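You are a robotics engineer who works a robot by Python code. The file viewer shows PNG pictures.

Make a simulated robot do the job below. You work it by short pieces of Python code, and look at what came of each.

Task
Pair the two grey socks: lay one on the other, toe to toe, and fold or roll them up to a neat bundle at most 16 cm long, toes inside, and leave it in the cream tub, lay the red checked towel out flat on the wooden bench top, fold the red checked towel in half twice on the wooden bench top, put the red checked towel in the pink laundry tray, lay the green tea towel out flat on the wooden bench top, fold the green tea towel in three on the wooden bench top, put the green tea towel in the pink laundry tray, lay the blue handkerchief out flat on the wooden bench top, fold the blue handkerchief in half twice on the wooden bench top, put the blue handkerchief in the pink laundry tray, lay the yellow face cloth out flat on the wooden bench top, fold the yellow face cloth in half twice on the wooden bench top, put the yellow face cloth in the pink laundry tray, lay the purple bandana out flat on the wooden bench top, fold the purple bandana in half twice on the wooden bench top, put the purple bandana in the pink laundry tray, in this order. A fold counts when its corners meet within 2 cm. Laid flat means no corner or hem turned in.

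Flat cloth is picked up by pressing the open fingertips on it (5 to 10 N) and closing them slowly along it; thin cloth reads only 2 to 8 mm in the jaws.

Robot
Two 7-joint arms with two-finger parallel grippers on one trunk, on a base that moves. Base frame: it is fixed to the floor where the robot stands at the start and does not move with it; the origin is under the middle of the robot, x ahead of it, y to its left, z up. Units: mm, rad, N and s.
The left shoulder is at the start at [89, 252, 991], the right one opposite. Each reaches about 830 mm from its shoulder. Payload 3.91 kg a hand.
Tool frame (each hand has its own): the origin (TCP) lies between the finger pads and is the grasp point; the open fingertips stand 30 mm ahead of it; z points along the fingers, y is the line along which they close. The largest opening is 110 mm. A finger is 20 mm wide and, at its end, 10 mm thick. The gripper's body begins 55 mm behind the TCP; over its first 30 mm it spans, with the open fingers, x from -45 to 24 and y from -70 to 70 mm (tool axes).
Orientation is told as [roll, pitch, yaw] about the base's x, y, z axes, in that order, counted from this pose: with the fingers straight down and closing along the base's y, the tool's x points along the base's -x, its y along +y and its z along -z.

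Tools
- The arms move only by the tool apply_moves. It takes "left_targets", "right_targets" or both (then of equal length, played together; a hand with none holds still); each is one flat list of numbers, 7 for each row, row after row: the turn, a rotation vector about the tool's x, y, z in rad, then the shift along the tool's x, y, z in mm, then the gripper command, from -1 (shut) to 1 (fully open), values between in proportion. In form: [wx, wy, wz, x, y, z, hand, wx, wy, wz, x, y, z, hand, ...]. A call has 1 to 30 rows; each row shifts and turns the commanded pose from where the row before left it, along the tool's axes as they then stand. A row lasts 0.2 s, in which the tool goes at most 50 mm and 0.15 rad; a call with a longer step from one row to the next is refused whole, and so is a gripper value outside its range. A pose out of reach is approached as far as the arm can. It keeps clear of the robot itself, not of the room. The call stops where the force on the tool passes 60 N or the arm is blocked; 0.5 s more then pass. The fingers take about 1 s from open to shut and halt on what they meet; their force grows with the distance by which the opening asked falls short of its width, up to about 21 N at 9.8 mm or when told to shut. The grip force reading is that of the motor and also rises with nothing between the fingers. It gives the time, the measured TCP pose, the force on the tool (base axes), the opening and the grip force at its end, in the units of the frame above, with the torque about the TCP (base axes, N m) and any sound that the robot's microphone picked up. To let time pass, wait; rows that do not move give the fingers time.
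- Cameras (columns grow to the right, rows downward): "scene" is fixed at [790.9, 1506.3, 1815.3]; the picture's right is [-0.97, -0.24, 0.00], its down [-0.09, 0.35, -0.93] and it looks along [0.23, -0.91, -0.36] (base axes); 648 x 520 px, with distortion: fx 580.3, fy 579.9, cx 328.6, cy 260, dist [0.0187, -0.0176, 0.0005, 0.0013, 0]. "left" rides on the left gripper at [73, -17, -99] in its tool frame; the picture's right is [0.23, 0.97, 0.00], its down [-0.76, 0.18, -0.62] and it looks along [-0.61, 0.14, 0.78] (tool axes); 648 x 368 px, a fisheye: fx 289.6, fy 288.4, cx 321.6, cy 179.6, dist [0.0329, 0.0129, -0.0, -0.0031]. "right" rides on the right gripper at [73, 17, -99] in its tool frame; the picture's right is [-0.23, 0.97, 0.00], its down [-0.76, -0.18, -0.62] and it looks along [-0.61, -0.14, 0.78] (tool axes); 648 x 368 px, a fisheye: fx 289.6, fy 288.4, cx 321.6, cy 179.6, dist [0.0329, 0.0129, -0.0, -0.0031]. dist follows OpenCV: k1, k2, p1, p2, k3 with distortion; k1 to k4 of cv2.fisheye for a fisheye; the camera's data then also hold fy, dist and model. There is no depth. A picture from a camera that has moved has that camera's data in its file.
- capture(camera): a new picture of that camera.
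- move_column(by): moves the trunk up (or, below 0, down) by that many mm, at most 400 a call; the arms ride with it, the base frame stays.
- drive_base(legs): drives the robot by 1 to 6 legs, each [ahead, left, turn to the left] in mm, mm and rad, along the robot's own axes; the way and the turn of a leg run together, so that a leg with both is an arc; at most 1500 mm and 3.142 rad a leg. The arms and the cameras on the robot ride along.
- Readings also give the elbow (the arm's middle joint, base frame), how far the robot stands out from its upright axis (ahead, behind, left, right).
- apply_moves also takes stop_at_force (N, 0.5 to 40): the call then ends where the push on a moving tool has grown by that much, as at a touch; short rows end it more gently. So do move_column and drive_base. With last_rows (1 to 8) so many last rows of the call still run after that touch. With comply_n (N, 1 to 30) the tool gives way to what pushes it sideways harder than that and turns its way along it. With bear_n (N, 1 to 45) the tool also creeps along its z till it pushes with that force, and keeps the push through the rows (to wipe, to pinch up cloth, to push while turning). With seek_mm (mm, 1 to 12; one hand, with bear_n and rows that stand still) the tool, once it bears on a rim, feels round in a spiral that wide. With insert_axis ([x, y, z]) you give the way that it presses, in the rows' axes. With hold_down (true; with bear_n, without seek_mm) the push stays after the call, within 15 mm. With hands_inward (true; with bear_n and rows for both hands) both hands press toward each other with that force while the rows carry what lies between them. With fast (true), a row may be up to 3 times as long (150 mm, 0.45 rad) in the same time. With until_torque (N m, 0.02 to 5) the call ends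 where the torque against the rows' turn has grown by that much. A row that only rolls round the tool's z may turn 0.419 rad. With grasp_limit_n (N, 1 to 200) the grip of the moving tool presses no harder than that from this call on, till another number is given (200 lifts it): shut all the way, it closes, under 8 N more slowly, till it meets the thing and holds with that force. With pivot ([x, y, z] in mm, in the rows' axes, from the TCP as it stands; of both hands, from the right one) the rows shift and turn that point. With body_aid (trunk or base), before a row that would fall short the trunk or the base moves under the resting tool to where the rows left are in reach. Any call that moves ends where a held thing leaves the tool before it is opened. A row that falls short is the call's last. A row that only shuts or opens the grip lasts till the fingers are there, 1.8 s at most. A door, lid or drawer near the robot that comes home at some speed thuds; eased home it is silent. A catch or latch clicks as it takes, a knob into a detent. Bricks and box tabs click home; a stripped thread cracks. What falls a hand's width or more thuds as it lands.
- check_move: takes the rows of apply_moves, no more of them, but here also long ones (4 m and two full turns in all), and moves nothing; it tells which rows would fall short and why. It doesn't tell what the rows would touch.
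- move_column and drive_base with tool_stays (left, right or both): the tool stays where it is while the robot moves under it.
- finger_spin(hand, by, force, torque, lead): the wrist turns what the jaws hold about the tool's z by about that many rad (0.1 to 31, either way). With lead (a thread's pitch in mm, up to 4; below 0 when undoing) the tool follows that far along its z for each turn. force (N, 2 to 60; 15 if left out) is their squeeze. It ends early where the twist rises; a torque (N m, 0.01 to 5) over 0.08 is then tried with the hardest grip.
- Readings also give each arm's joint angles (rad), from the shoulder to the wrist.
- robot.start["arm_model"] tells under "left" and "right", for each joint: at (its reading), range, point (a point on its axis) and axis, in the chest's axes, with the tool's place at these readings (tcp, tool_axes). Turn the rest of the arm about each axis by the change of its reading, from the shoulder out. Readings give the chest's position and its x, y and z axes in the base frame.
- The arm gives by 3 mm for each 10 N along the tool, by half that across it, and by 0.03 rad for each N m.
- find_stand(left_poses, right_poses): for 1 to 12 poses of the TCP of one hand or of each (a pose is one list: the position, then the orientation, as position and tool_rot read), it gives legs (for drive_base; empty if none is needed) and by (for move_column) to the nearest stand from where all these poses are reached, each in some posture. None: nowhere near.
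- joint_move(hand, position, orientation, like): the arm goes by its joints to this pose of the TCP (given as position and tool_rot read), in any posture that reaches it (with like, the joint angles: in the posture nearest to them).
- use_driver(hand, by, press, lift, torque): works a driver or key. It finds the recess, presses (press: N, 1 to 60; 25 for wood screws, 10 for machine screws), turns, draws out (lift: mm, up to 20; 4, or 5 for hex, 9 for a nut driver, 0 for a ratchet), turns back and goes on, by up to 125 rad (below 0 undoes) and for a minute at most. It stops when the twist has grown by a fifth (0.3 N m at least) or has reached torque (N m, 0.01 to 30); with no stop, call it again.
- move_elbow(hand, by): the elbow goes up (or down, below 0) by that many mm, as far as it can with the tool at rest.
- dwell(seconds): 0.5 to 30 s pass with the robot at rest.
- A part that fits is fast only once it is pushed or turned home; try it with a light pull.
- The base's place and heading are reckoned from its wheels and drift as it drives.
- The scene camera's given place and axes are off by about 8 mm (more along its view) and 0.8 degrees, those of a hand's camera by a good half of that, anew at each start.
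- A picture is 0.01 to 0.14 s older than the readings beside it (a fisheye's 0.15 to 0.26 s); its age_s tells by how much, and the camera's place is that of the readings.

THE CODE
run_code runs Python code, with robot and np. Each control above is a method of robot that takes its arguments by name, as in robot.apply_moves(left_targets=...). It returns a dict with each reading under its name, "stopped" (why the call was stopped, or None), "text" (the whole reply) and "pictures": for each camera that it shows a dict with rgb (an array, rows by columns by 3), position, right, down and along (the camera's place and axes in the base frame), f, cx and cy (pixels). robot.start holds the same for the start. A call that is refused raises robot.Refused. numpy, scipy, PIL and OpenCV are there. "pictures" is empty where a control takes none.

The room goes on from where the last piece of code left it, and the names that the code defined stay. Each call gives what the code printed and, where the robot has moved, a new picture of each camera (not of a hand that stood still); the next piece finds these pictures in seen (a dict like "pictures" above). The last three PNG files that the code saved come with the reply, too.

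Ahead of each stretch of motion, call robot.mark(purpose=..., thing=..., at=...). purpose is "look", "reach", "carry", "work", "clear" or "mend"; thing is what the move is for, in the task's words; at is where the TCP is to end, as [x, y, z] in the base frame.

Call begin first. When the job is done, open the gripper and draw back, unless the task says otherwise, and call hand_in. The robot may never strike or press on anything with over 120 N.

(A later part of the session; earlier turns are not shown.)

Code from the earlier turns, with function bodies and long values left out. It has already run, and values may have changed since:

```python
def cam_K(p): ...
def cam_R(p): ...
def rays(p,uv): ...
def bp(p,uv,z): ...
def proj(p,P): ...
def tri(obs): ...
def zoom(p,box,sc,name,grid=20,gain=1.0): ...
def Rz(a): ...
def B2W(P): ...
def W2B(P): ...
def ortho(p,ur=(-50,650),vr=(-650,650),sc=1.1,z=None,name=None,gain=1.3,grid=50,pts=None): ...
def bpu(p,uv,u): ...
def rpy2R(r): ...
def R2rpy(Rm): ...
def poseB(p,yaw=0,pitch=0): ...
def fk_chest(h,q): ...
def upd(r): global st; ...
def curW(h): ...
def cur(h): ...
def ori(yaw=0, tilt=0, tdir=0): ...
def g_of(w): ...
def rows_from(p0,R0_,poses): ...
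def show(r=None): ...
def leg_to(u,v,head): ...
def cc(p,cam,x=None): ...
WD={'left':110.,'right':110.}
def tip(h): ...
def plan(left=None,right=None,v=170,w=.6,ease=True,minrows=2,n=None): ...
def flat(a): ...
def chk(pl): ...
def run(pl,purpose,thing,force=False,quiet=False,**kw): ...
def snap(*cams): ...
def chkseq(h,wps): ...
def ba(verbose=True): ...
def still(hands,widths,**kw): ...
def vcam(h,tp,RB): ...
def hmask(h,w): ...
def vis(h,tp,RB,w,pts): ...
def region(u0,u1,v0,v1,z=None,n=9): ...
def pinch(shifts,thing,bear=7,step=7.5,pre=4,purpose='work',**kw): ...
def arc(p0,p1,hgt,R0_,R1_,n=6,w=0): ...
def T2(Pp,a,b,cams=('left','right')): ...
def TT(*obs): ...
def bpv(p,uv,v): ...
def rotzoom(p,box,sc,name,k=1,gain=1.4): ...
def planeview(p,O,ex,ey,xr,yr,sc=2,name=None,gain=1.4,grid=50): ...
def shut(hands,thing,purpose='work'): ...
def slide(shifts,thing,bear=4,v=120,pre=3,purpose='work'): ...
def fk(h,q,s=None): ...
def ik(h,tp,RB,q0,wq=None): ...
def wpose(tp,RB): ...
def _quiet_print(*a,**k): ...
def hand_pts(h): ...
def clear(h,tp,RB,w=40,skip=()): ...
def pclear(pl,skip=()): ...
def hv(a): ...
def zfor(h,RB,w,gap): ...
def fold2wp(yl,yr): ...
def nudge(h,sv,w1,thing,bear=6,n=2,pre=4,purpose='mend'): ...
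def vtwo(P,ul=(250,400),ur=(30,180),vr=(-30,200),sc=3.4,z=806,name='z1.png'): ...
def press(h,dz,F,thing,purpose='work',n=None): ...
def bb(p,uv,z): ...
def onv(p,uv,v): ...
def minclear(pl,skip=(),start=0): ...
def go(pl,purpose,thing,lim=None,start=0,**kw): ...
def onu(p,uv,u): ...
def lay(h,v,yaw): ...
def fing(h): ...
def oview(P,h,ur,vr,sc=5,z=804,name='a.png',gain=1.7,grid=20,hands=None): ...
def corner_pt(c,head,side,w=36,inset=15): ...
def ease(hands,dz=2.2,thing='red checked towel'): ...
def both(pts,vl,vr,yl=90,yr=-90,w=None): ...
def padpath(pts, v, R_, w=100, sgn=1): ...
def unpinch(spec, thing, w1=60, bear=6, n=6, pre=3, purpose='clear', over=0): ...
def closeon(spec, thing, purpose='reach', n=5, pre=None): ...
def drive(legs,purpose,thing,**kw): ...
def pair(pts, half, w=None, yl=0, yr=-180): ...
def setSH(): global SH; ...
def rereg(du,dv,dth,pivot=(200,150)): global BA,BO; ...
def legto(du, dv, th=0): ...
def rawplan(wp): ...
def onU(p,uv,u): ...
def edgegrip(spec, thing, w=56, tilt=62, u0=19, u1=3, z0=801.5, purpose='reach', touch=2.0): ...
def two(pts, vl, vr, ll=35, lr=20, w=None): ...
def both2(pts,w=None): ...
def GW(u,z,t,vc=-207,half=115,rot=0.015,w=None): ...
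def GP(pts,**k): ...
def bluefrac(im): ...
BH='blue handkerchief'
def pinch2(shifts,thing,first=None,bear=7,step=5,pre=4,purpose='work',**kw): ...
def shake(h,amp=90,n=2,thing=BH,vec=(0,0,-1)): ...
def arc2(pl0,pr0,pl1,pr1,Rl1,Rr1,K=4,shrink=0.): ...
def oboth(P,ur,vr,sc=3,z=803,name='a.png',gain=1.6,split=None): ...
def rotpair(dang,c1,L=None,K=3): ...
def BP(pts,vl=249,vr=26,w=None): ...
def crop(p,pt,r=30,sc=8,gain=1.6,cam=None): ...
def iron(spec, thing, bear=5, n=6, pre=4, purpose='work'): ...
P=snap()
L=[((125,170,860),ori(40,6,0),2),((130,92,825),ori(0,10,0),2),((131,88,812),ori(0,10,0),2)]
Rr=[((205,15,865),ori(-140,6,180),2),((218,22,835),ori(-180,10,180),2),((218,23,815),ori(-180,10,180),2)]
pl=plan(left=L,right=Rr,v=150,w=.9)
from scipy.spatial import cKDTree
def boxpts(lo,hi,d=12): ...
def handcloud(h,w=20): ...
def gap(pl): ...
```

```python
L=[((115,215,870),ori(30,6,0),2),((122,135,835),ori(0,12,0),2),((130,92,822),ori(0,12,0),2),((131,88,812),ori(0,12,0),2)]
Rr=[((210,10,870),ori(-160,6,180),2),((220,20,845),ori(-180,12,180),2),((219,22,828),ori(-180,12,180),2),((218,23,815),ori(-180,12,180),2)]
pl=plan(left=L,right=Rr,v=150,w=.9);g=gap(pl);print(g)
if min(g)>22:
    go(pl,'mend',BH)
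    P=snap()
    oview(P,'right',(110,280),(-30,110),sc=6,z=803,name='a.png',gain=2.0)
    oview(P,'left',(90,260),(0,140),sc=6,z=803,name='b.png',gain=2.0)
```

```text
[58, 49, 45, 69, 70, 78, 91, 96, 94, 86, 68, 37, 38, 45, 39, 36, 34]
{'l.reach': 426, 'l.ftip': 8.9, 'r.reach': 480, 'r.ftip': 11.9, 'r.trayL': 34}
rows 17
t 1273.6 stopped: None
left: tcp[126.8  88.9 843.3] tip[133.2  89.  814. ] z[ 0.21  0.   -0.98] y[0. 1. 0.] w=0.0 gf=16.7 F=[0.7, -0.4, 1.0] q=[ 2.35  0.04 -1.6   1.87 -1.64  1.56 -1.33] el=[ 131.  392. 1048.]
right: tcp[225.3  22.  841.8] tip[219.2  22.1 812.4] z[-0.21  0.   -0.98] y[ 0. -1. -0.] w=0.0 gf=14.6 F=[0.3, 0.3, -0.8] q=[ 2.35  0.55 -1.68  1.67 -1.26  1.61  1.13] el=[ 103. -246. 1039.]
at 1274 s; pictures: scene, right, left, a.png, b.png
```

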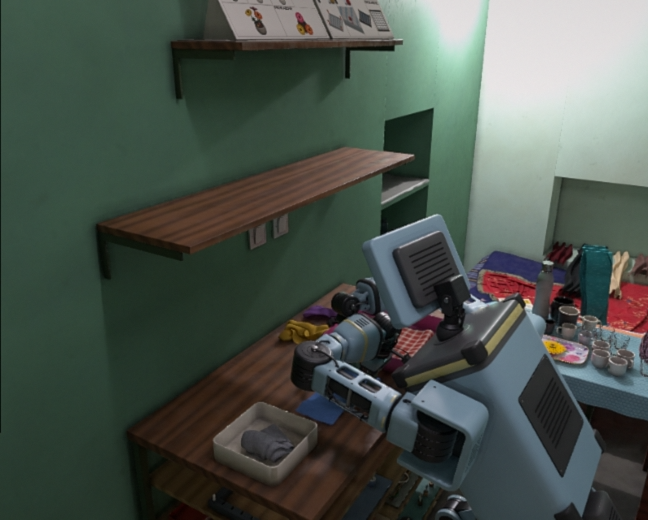

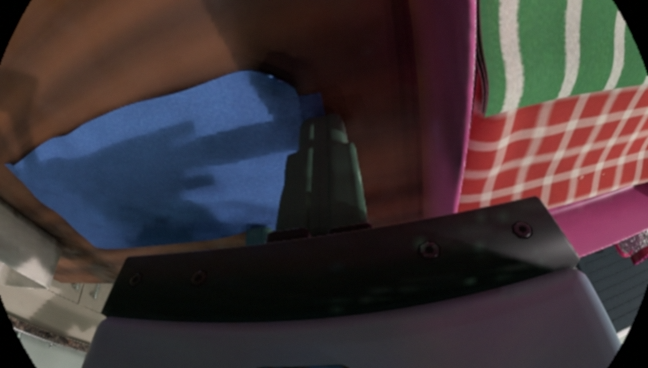

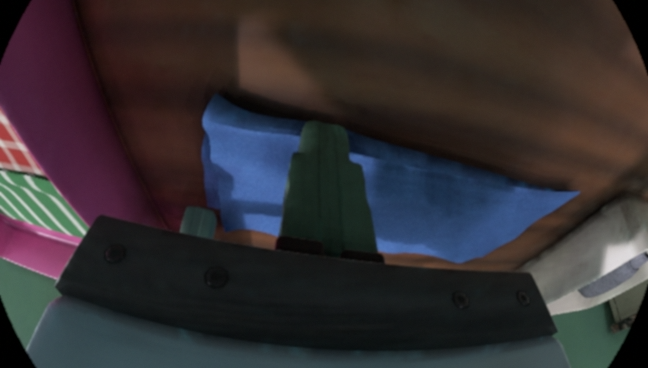

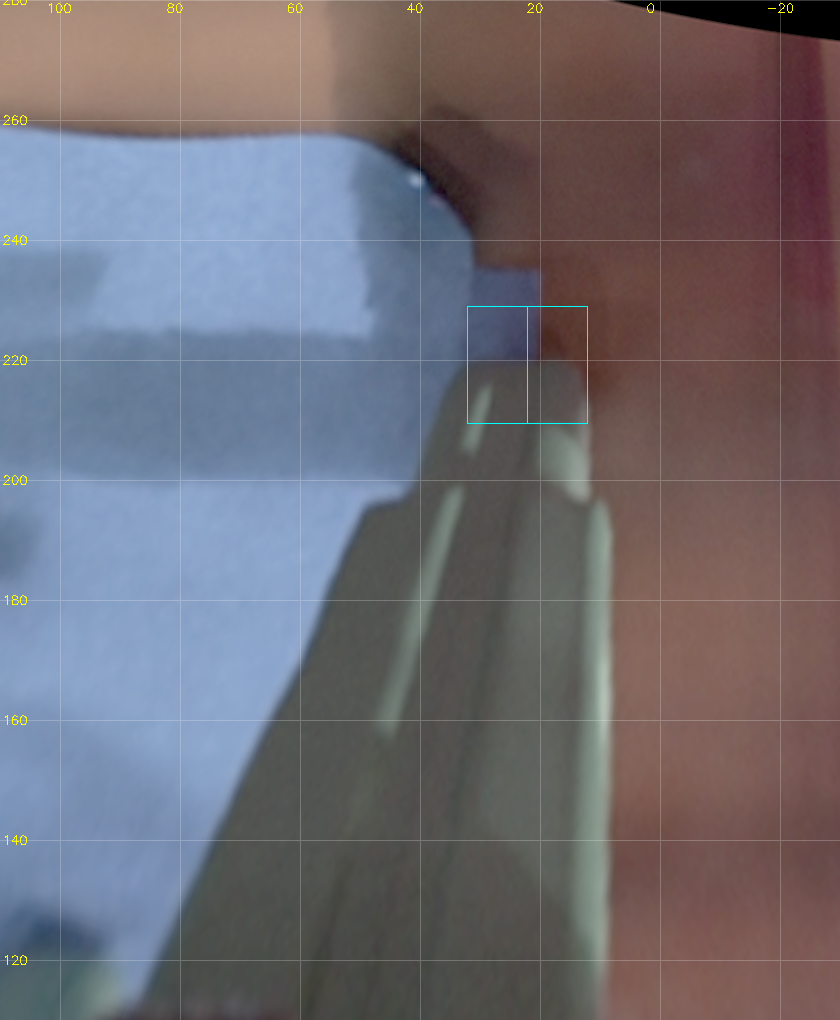

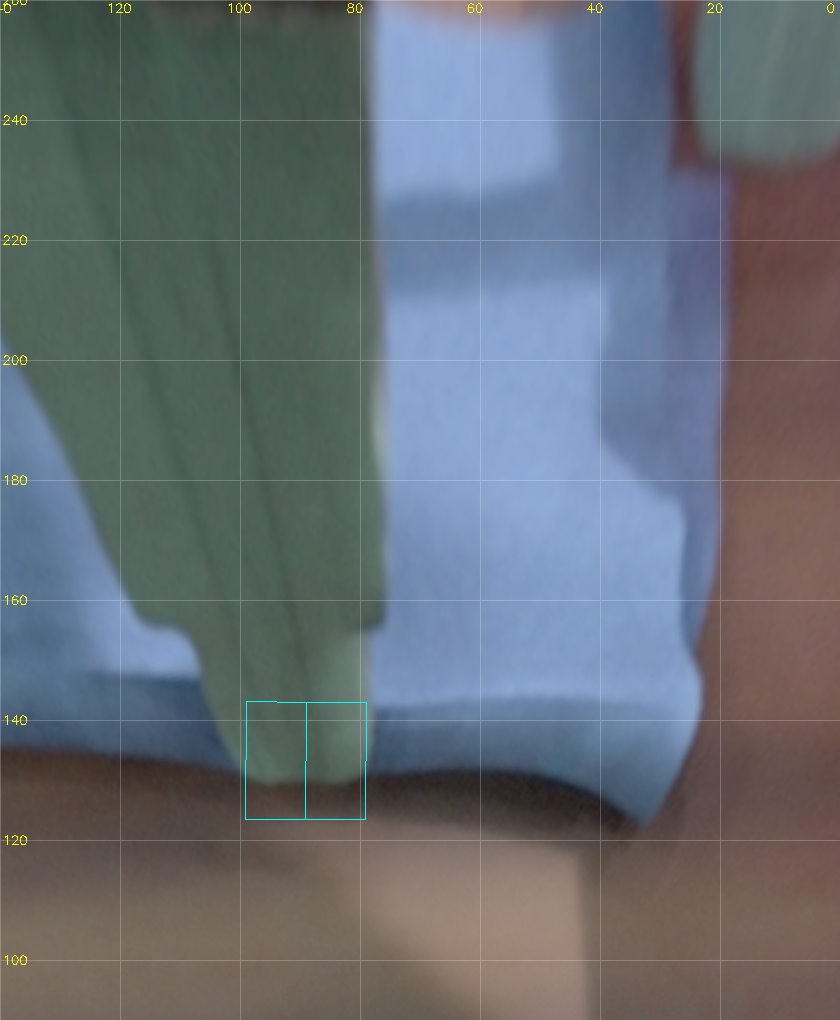

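```python
go(plan(left=[((139,87,807),None,None)],right=[((218,24.5,806),None,None)],v=50),'mend',BH,quiet=True)
slide({'right':(24,2,0),'left':(0,0,0)},BH,bear=4,v=35,pre=6,purpose='mend')
P=snap()
oview(P,'right',(110,280),(-30,110),sc=6,z=803,name='a.png',gain=2.0)
oview(P,'left',(90,260),(0,140),sc=6,z=803,name='b.png',gain=2.0)
```

```text
{'l.reach': 432, 'l.ftip': 3.8, 'l.trayL': 59, 'r.reach': 476, 'r.ftip': 2.9, 'r.trayL': 25}
t 1277.4 stopped: None
left: tcp[132.2  86.4 832. ] tip[138.6  86.5 802.7] z[ 0.22  0.   -0.98] y[0. 1. 0.] w=0.0 gf=16.4 F=[0.7, -0.3, 3.8] q=[ 2.33  0.04 -1.62  1.85 -1.67  1.54 -1.34] el=[ 130.  392. 1038.]
right: tcp[244.5  26.9 832.8] tip[238.4  27.  803.4] z[-0.2   0.   -0.98] y[ 0. -1. -0.] w=0.0 gf=14.4 F=[-2.6, -0.4, 7.3] q=[ 2.32  0.5  -1.68  1.57 -1.28  1.61  1.07] el=[ 117. -230. 1032.]
at 1277 s; pictures: scene, right, left, a.png, b.png
```

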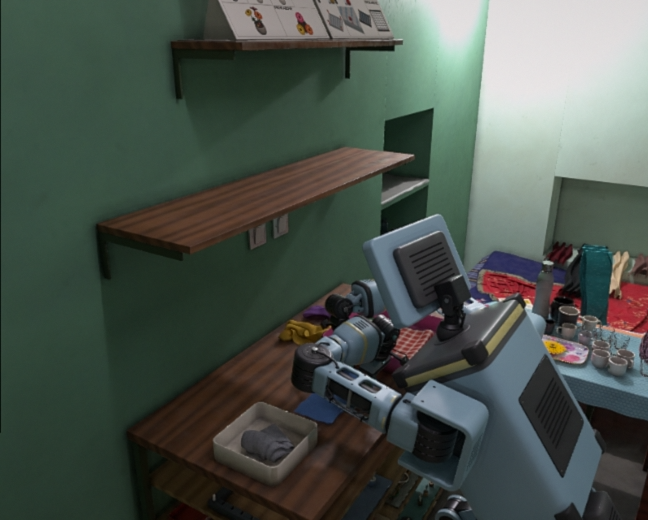

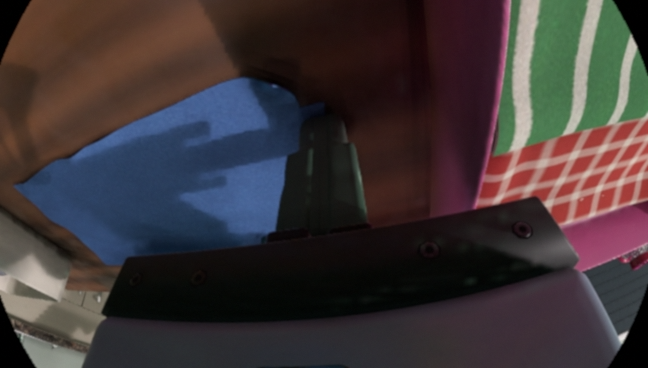

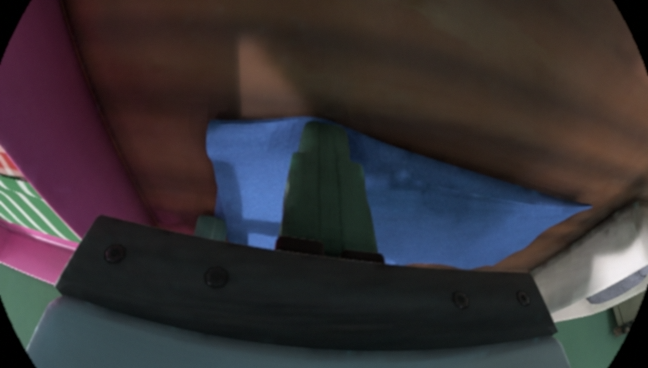

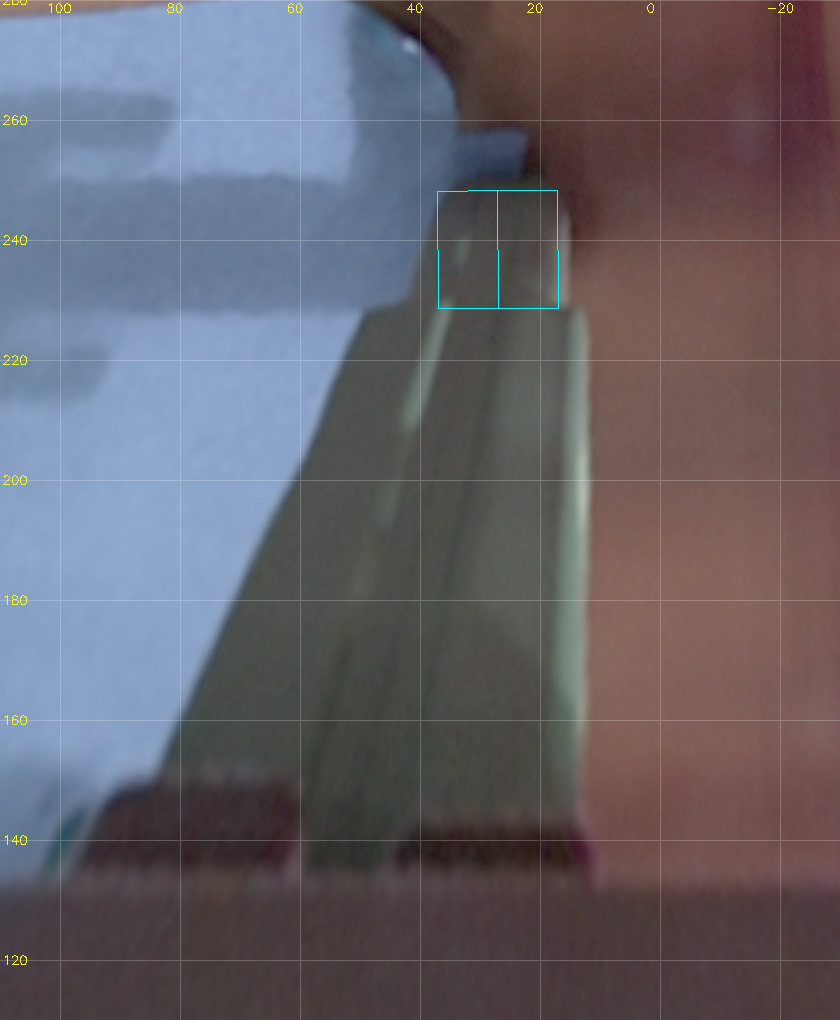

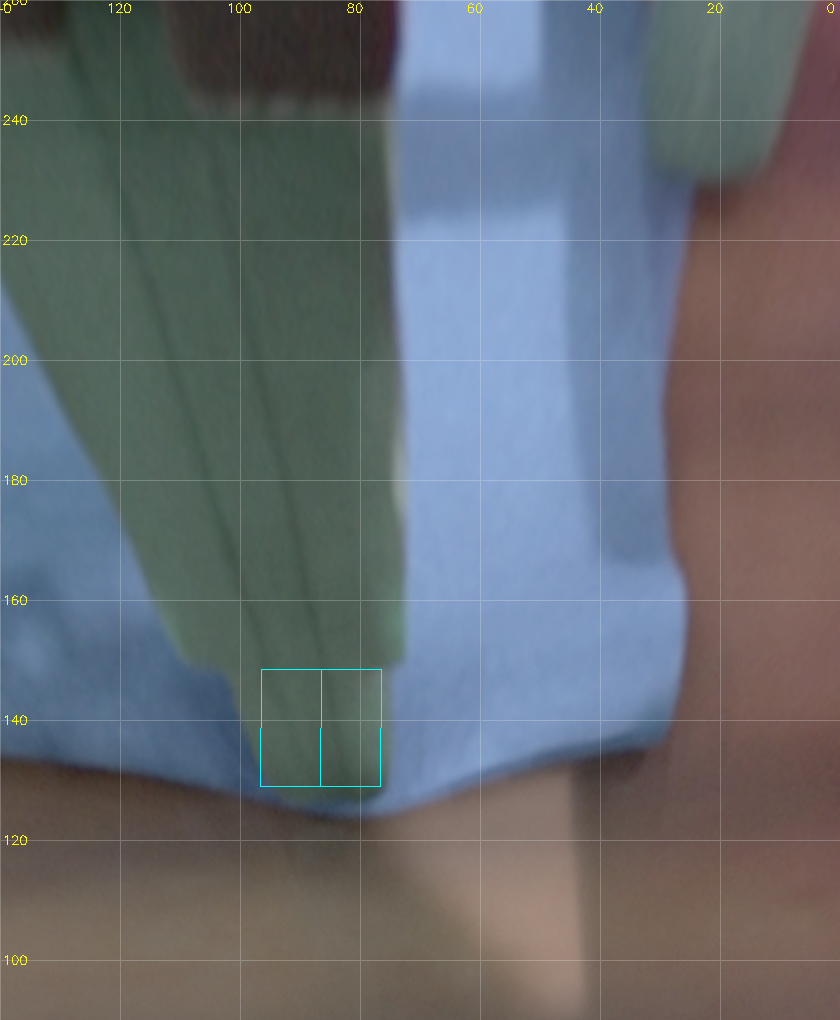

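```python
pl=plan(left=[((141,84,818),ori(0,15,0),None),((166,60,818),ori(0,21,0),None),((168,58,808),ori(0,21,0),None)],v=80);g=gap(pl);print(g)
if min(g)>18:
    go(pl,'mend',BH,quiet=True)
    slide({'left':(-25,0,0),'right':(0,0,0)},BH,bear=3,v=35,pre=6,purpose='mend')
    P=snap()
    oview(P,'right',(130,300),(-30,110),sc=6,z=803,name='a.png',gain=2.0)
    oview(P,'left',(90,260),(0,140),sc=6,z=803,name='b.png',gain=2.0)
```

```text
[48, 52, 47, 38, 35, 33]
{'l.reach': 451, 'l.ftip': 3.4, 'l.trayL': 31}
t 1281.6 stopped: None
left: tcp[137.1  57.6 832.8] tip[148.1  57.4 804.9] z[ 0.37 -0.01 -0.93] y[-0.01  1.   -0.01] w=0.0 gf=16.1 F=[4.1, -1.6, 8.0] q=[ 2.36 -0.06 -1.66  1.84 -1.8   1.54 -1.24] el=[ 128.  359. 1047.]
right: tcp[247.2  26.4 833.7] tip[241.1  26.5 804.3] z[-0.2   0.   -0.98] y[ 0. -1. -0.] w=0.0 gf=14.9 F=[-1.1, 0.4, 2.0] q=[ 2.32  0.5  -1.68  1.57 -1.28  1.61  1.07] el=[ 112. -228. 1032.]
at 1282 s; pictures: scene, left, a.png, b.png
```

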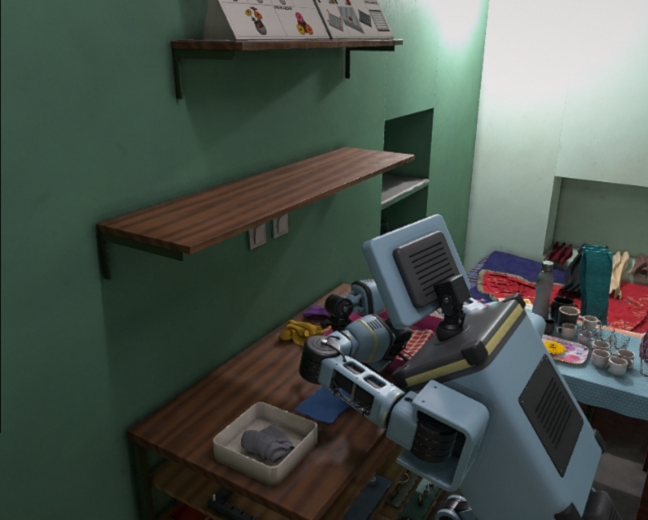

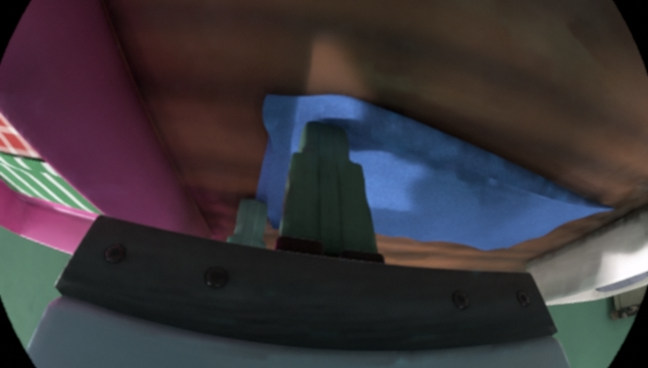

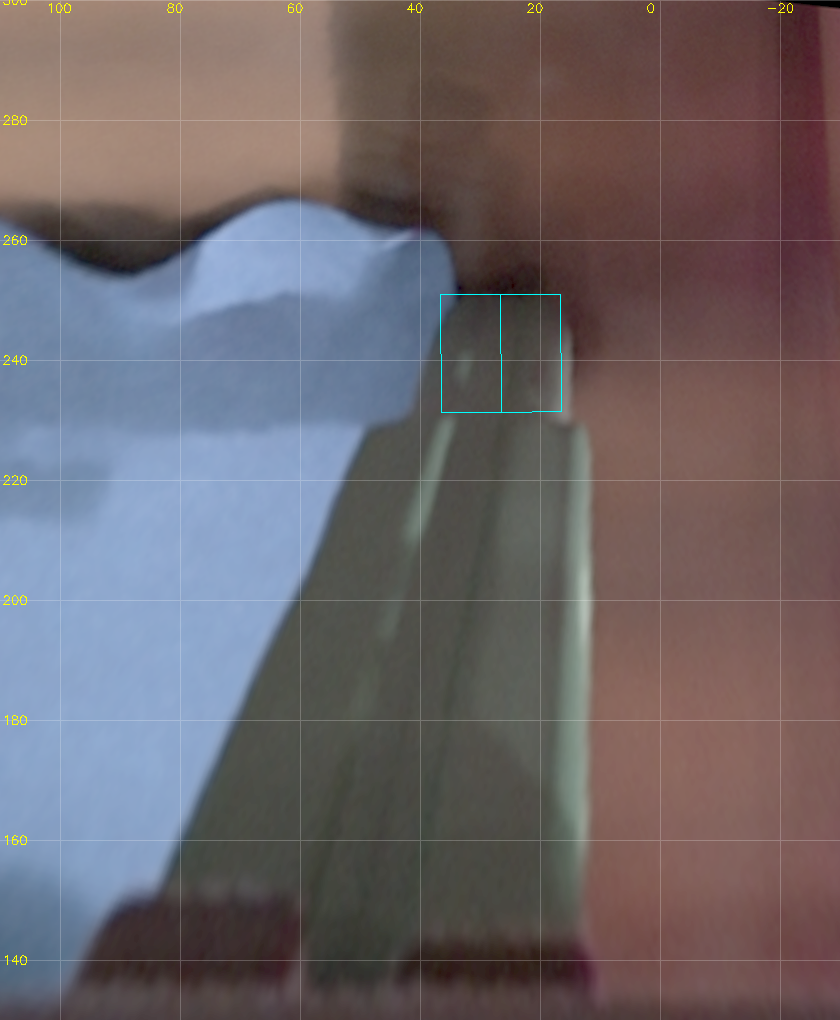

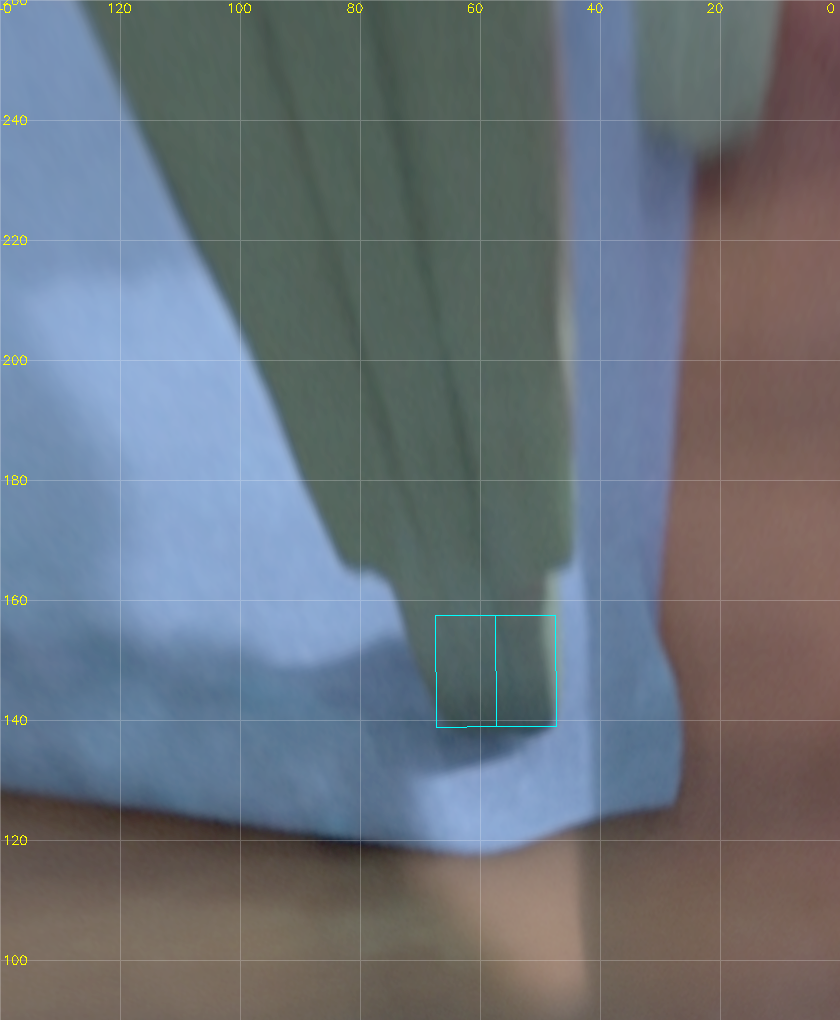

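```python
pl=plan(left=[((146,58,825),ori(0,20,0),None),((130,110,870),ori(0,12,0),None)],right=[((242,26,825),None,None),((235,50,865),ori(-180,12,180),None)],v=130);g=gap(pl);print(g)
go(pl,'clear',BH)
P=snap()
oview(P,'right',(100,300),(0,320),sc=3.6,z=803,name='a.png',gain=1.8)
oview(P,'left',(100,300),(0,320),sc=3.6,z=803,name='b.png',gain=1.8)
```

```text
[56, 56, 55, 54, 53, 53]
{'l.reach': 441, 'l.ftip': 6.5, 'l.trayL': 33, 'r.reach': 506, 'r.ftip': 7.8, 'r.trayL': 30}
rows 6
t 1283.3 stopped: None
left: tcp[122.9 110.7 897. ] tip[128.9 110.9 867.6] z[ 0.2   0.01 -0.98] y[0.01 1.   0.01] w=0.0 gf=16.6 F=[-0.4, 0.8, -0.2] q=[ 2.41  0.11 -1.49  1.91 -1.54  1.65 -1.36] el=[ 128.  414. 1070.]
right: tcp[241.   49.  890.9] tip[234.7  49.  861.6] z[-0.21  0.   -0.98] y[-0.01 -1.    0.  ] w=0.0 gf=15.2 F=[0.2, -0.4, -0.5] q=[ 2.4   0.44 -1.62  1.52 -1.2   1.71  1.12] el=[ 117. -209. 1058.]
at 1283 s; pictures: scene, right, left, a.png, b.png
```

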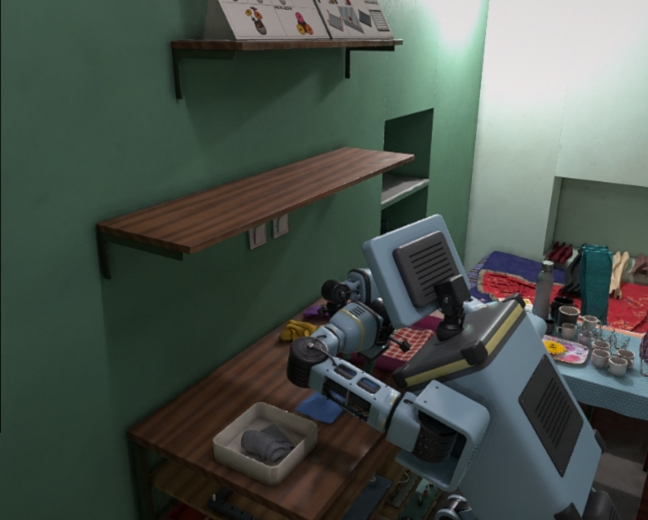

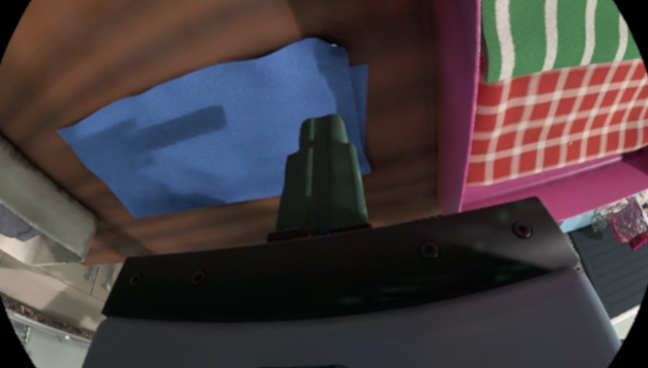

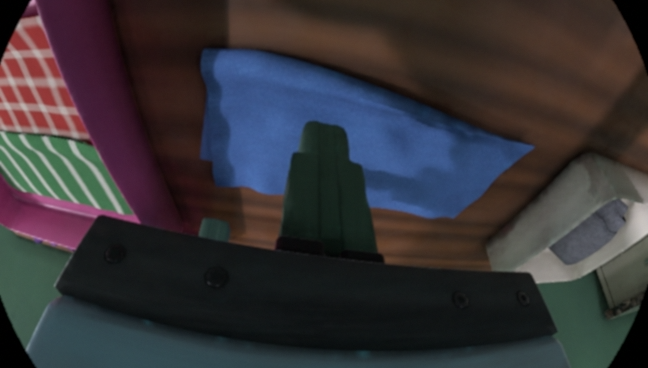

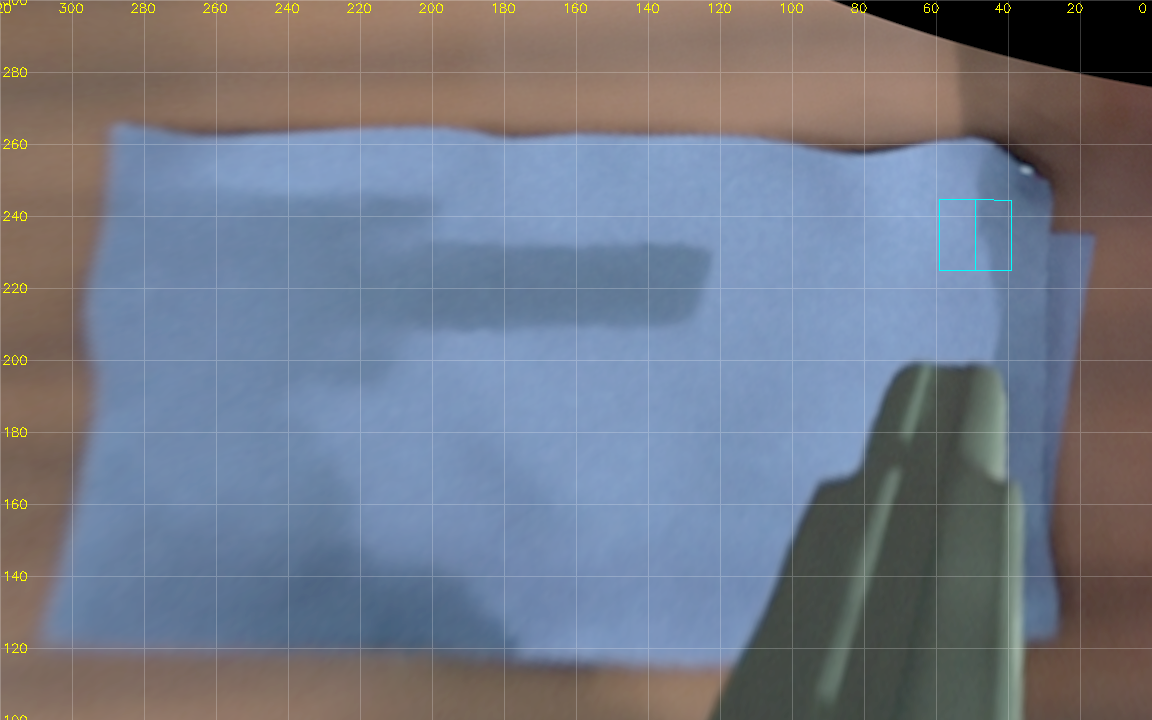

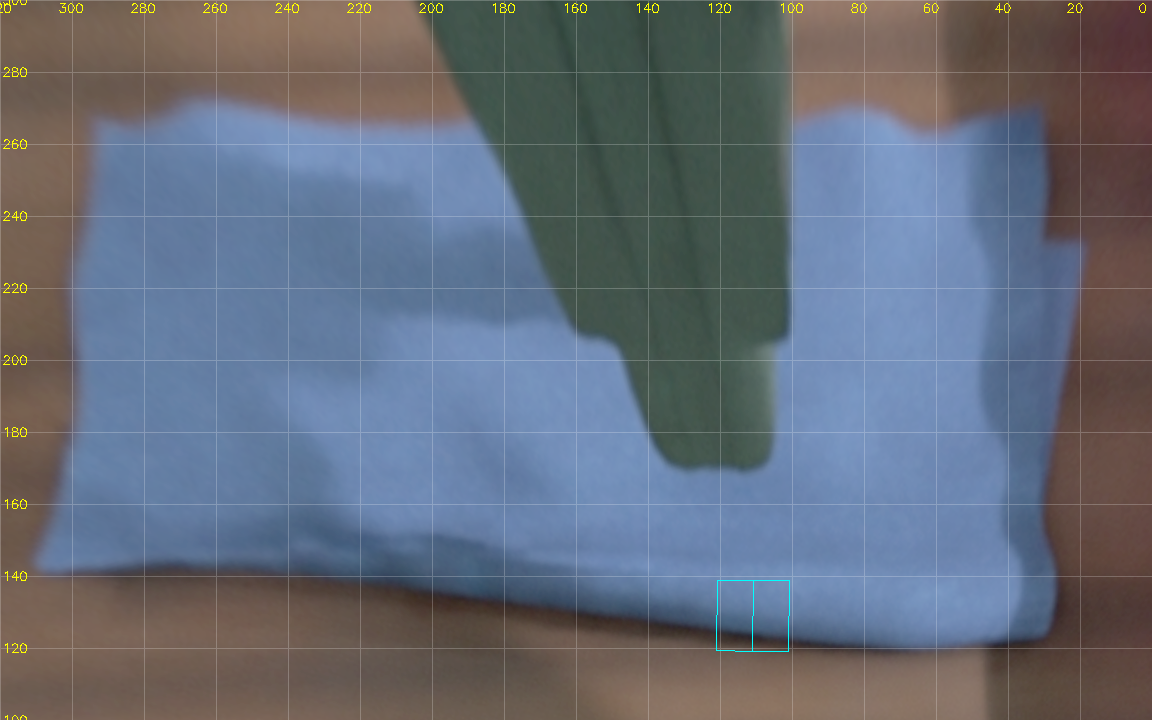

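```python
pl=plan(left=[((145,60,835),ori(-6,20,0),None),((160,42,818),ori(-10,21,0),None),((160,42,811),ori(-10,21,0),None)],right=[((222,28,835),ori(-180,17,180),None),((216,22,815),ori(-180,17,180),None),((216,22,807),ori(-180,17,180),None)],v=110);g=gap(pl);print(g)
def hold(h,F,thing,n=7,purpose='work'):
    robot.mark(purpose=purpose,thing=thing,at=flat(B2W(cur(h)[0]+[0,0,-3])))
    upd(robot.apply_moves(**{h+'_targets':flat([[0]*6+[g_of(WD[h])]]*n)},bear_n=F,hold_down=True));show()
if min(g)>18:
    go(pl,'mend',BH,quiet=True)
    hold('right',10,BH,n=5,purpose='mend')
    P=snap()
    oview(P,'right',(130,300),(-30,110),sc=6,z=803,name='a.png',gain=2.0)
    oview(P,'left',(90,260),(0,140),sc=6,z=803,name='b.png',gain=2.0)
```

```text
[54, 52, 48, 42, 25, 19, 20]
{'l.reach': 458, 'l.ftip': 5.8, 'l.trayL': 23, 'r.reach': 505, 'r.ftip': 3.1, 'r.trayL': 22}
t 1286.2 stopped: None
left: tcp[149.5  41.3 838. ] tip[160.2  41.2 810. ] z[ 0.36 -0.   -0.93] y[0.16 0.99 0.06] w=0.0 gf=16.6 F=[-0.1, 0.8, 0.9] q=[ 2.36 -0.1  -1.65  1.74 -1.78  1.54 -1.48] el=[ 124.  345. 1046.]
right: tcp[224.9  23.1 833.2] tip[216.4  23.1 804.4] z[-0.28  0.   -0.96] y[ 0. -1. -0.] w=0.0 gf=14.6 F=[0.6, -0.5, 11.3] q=[ 2.3   0.52 -1.66  1.61 -1.23  1.66  1.1 ] el=[ 111. -235. 1024.]
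at 1286 s; pictures: scene, right, left, a.png, b.png
```

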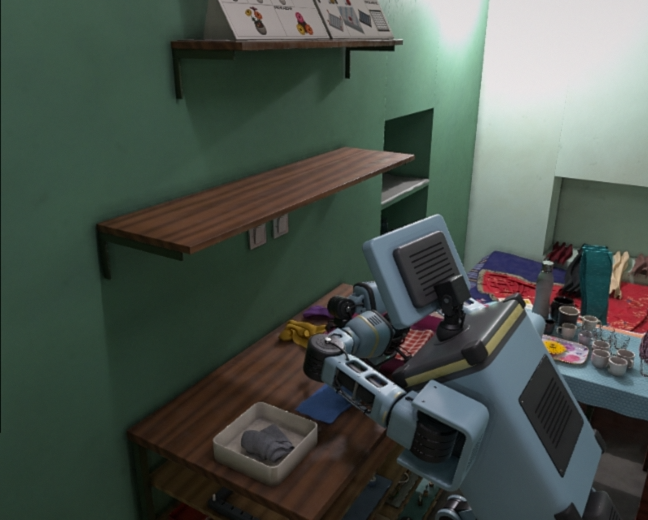

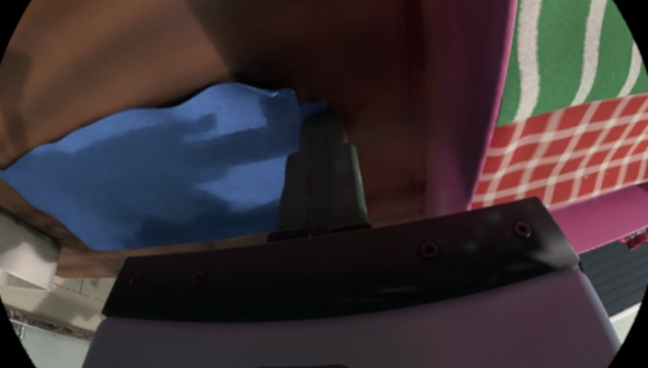

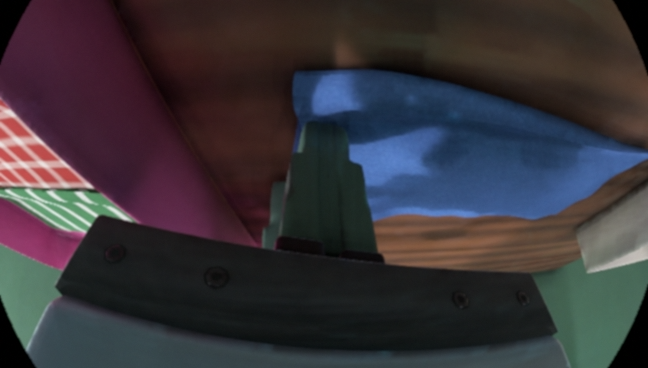

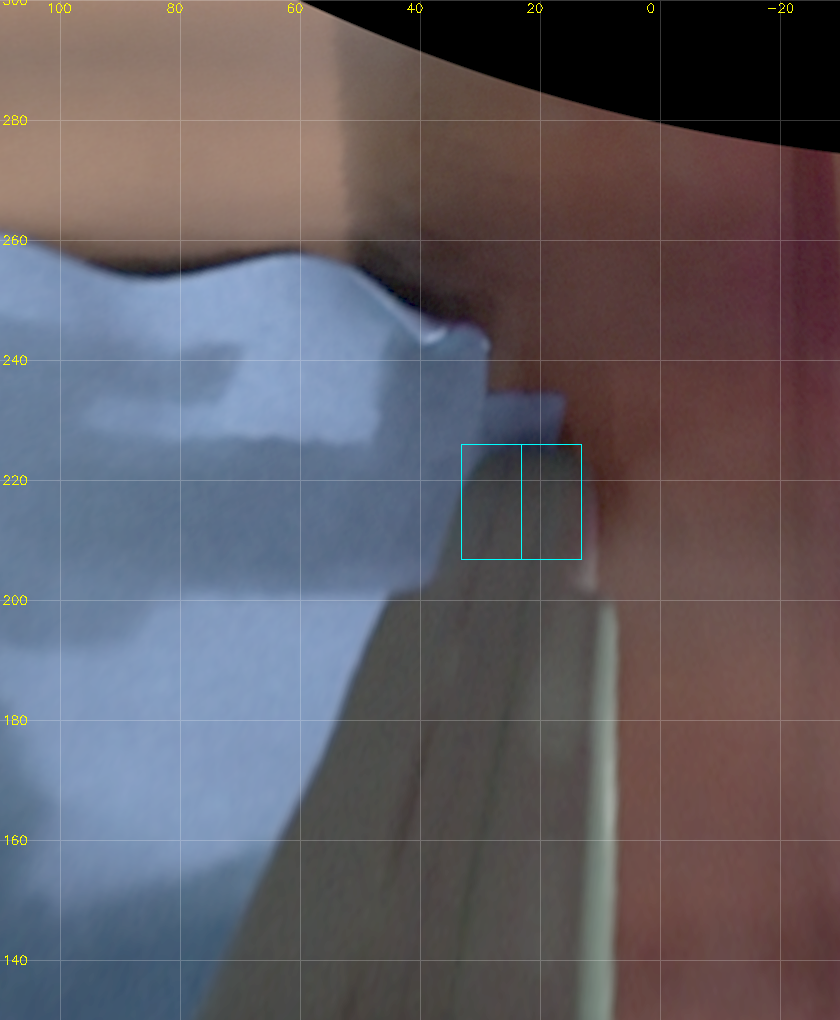

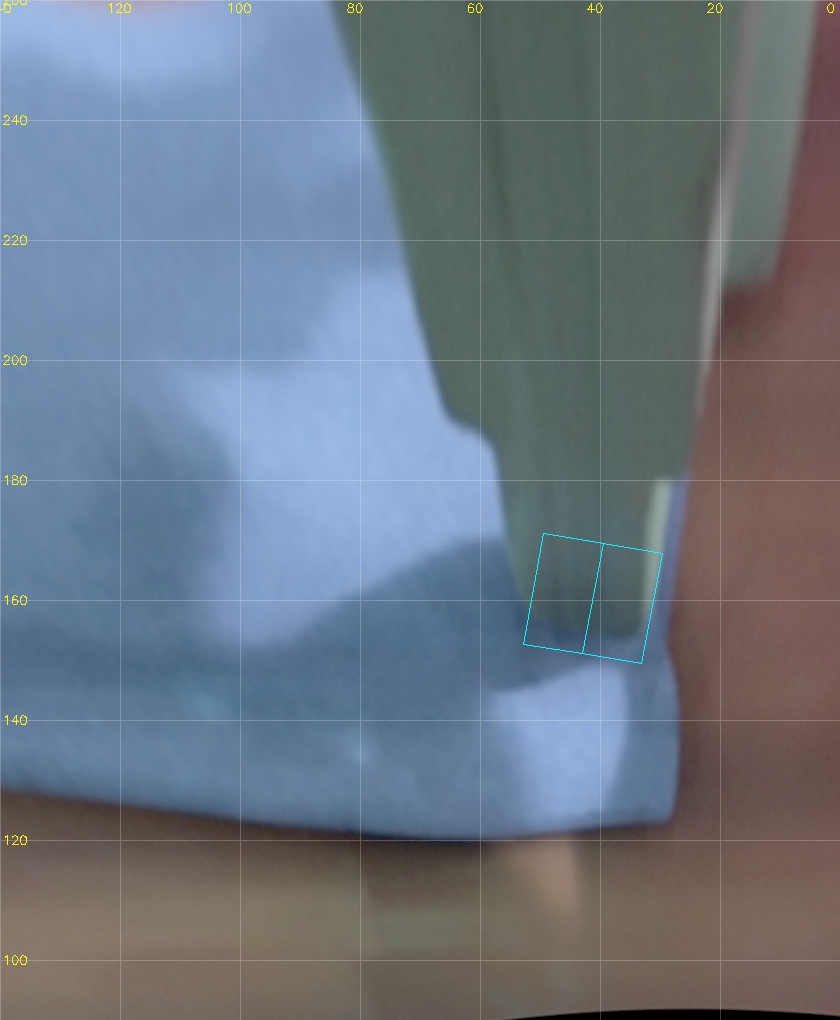

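```python
go(plan(right=[((216.5,22,810),None,None),((217,17.5,810),None,None),((217,17.5,806),None,None)],v=40),'mend',BH,quiet=True)
hold('right',10,BH,n=5,purpose='mend')
slide({'left':(-28,-1,0)},BH,bear=2.5,v=22,pre=9,purpose='mend')
P=snap()
oview(P,'right',(130,300),(-30,110),sc=6,z=803,name='a.png',gain=2.0)
oview(P,'left',(80,250),(0,140),sc=6,z=803,name='b.png',gain=2.0)
```

```text
{'r.reach': 489, 'r.ftip': 2.1, 'r.trayL': 22}
t 1288.7 stopped: None
left: tcp[149.5  41.3 838.2] tip[160.2  41.2 810.2] z[ 0.36 -0.   -0.93] y[0.16 0.99 0.06] w=0.0 gf=15.9 F=[-1.0, -0.4, -0.2] q=[ 2.36 -0.1  -1.65  1.74 -1.78  1.54 -1.48] el=[ 126.  347. 1046.]
right: tcp[223.9  17.1 832.5] tip[215.3  17.2 803.8] z[-0.29  0.   -0.96] y[-0. -1. -0.] w=0.0 gf=14.9 F=[1.8, 0.2, 10.3] q=[ 2.3   0.54 -1.66  1.61 -1.23  1.66  1.09] el=[ 109. -243. 1022.]
t 1292.6 stopped: None
left: tcp[126.3  39.7 833.6] tip[137.3  39.6 805.7] z[ 0.36 -0.   -0.93] y[0.16 0.99 0.06] w=0.0 gf=16.6 F=[4.7, -1.9, 7.1] q=[ 2.36 -0.12 -1.65  1.8  -1.79  1.56 -1.4 ] el=[ 125.  340. 1048.]
right: tcp[223.7  17.2 832.5] tip[215.   17.3 803.8] z[-0.29  0.   -0.96] y[ 0. -1. -0.] w=0.0 gf=14.5 F=[-1.2, 1.8, 10.6] q=[ 2.3   0.54 -1.66  1.61 -1.23  1.66  1.09] el=[ 109. -243. 1022.]
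at 1293 s; pictures: scene, right, left, a.png, b.png
```

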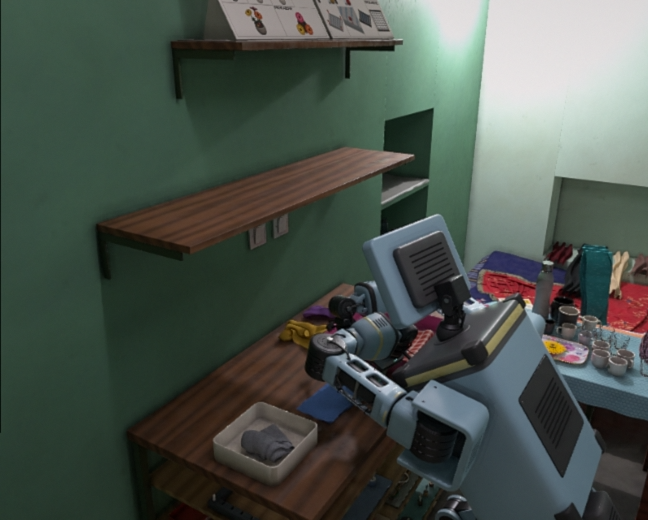

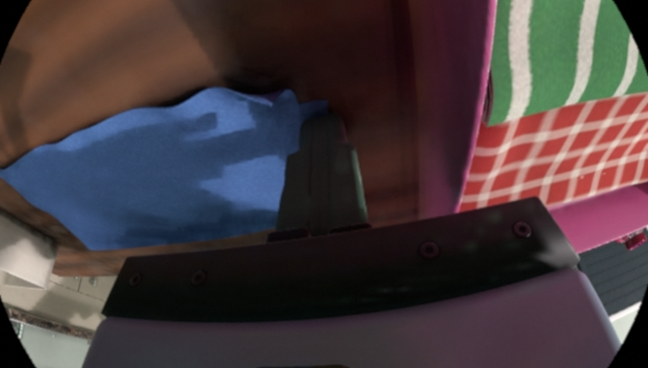

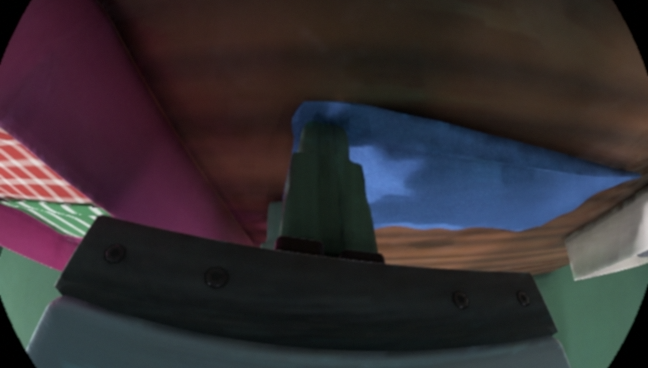

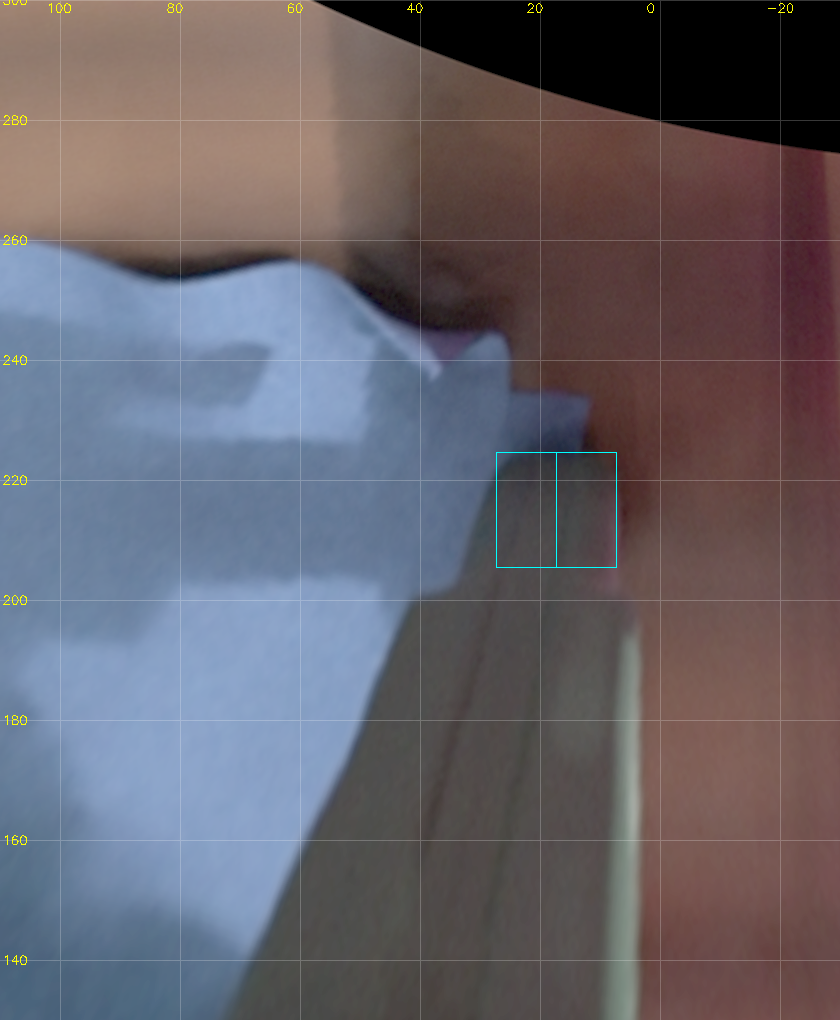

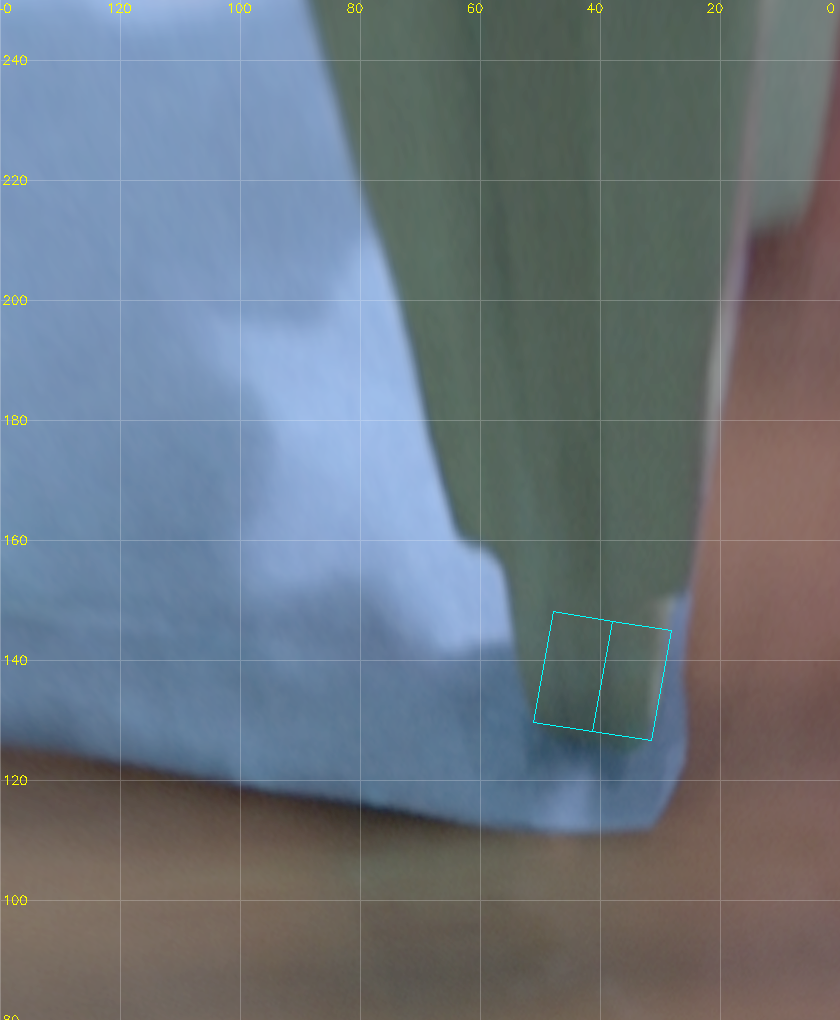

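```python
pl=plan(left=[((136,40,822),None,None),((140,44,832),ori(-10,24,0),None)],right=[((215.5,17,820),None,None),((212,4,828),ori(-180,10,180),None)],v=80);g=gap(pl);print(g)
go(pl,'mend',BH)
P=snap()
oview(P,'right',(130,300),(-30,110),sc=6,z=803,name='a.png',gain=2.0)
oview(P,'left',(80,280),(0,140),sc=5,z=803,name='b.png',gain=2.0)
```

```text
[41, 42, 35, 32]
{'l.trayN': 41, 'l.reach': 445, 'l.ftip': 5.2, 'l.trayL': 21, 'r.reach': 489, 'r.ftip': 4.9, 'r.trayL': 23}
rows 4
t 1293.8 stopped: None
left: tcp[126.7  43.8 854.9] tip[138.6  44.  827.4] z[ 0.4   0.01 -0.92] y[0.16 0.98 0.07] w=0.0 gf=16.3 F=[0.1, -0.2, 0.1] q=[ 2.4  -0.11 -1.62  1.82 -1.78  1.59 -1.4 ] el=[ 120.  342. 1064.]
right: tcp[216.4   4.  852.9] tip[211.    3.9 823.4] z[-0.18 -0.   -0.98] y[ 0. -1.  0.] w=0.0 gf=14.1 F=[0.2, 0.3, 1.1] q=[ 2.35  0.61 -1.64  1.74 -1.28  1.64  1.15] el=[  98. -260. 1037.]
at 1294 s; pictures: scene, right, left, a.png, b.png
```

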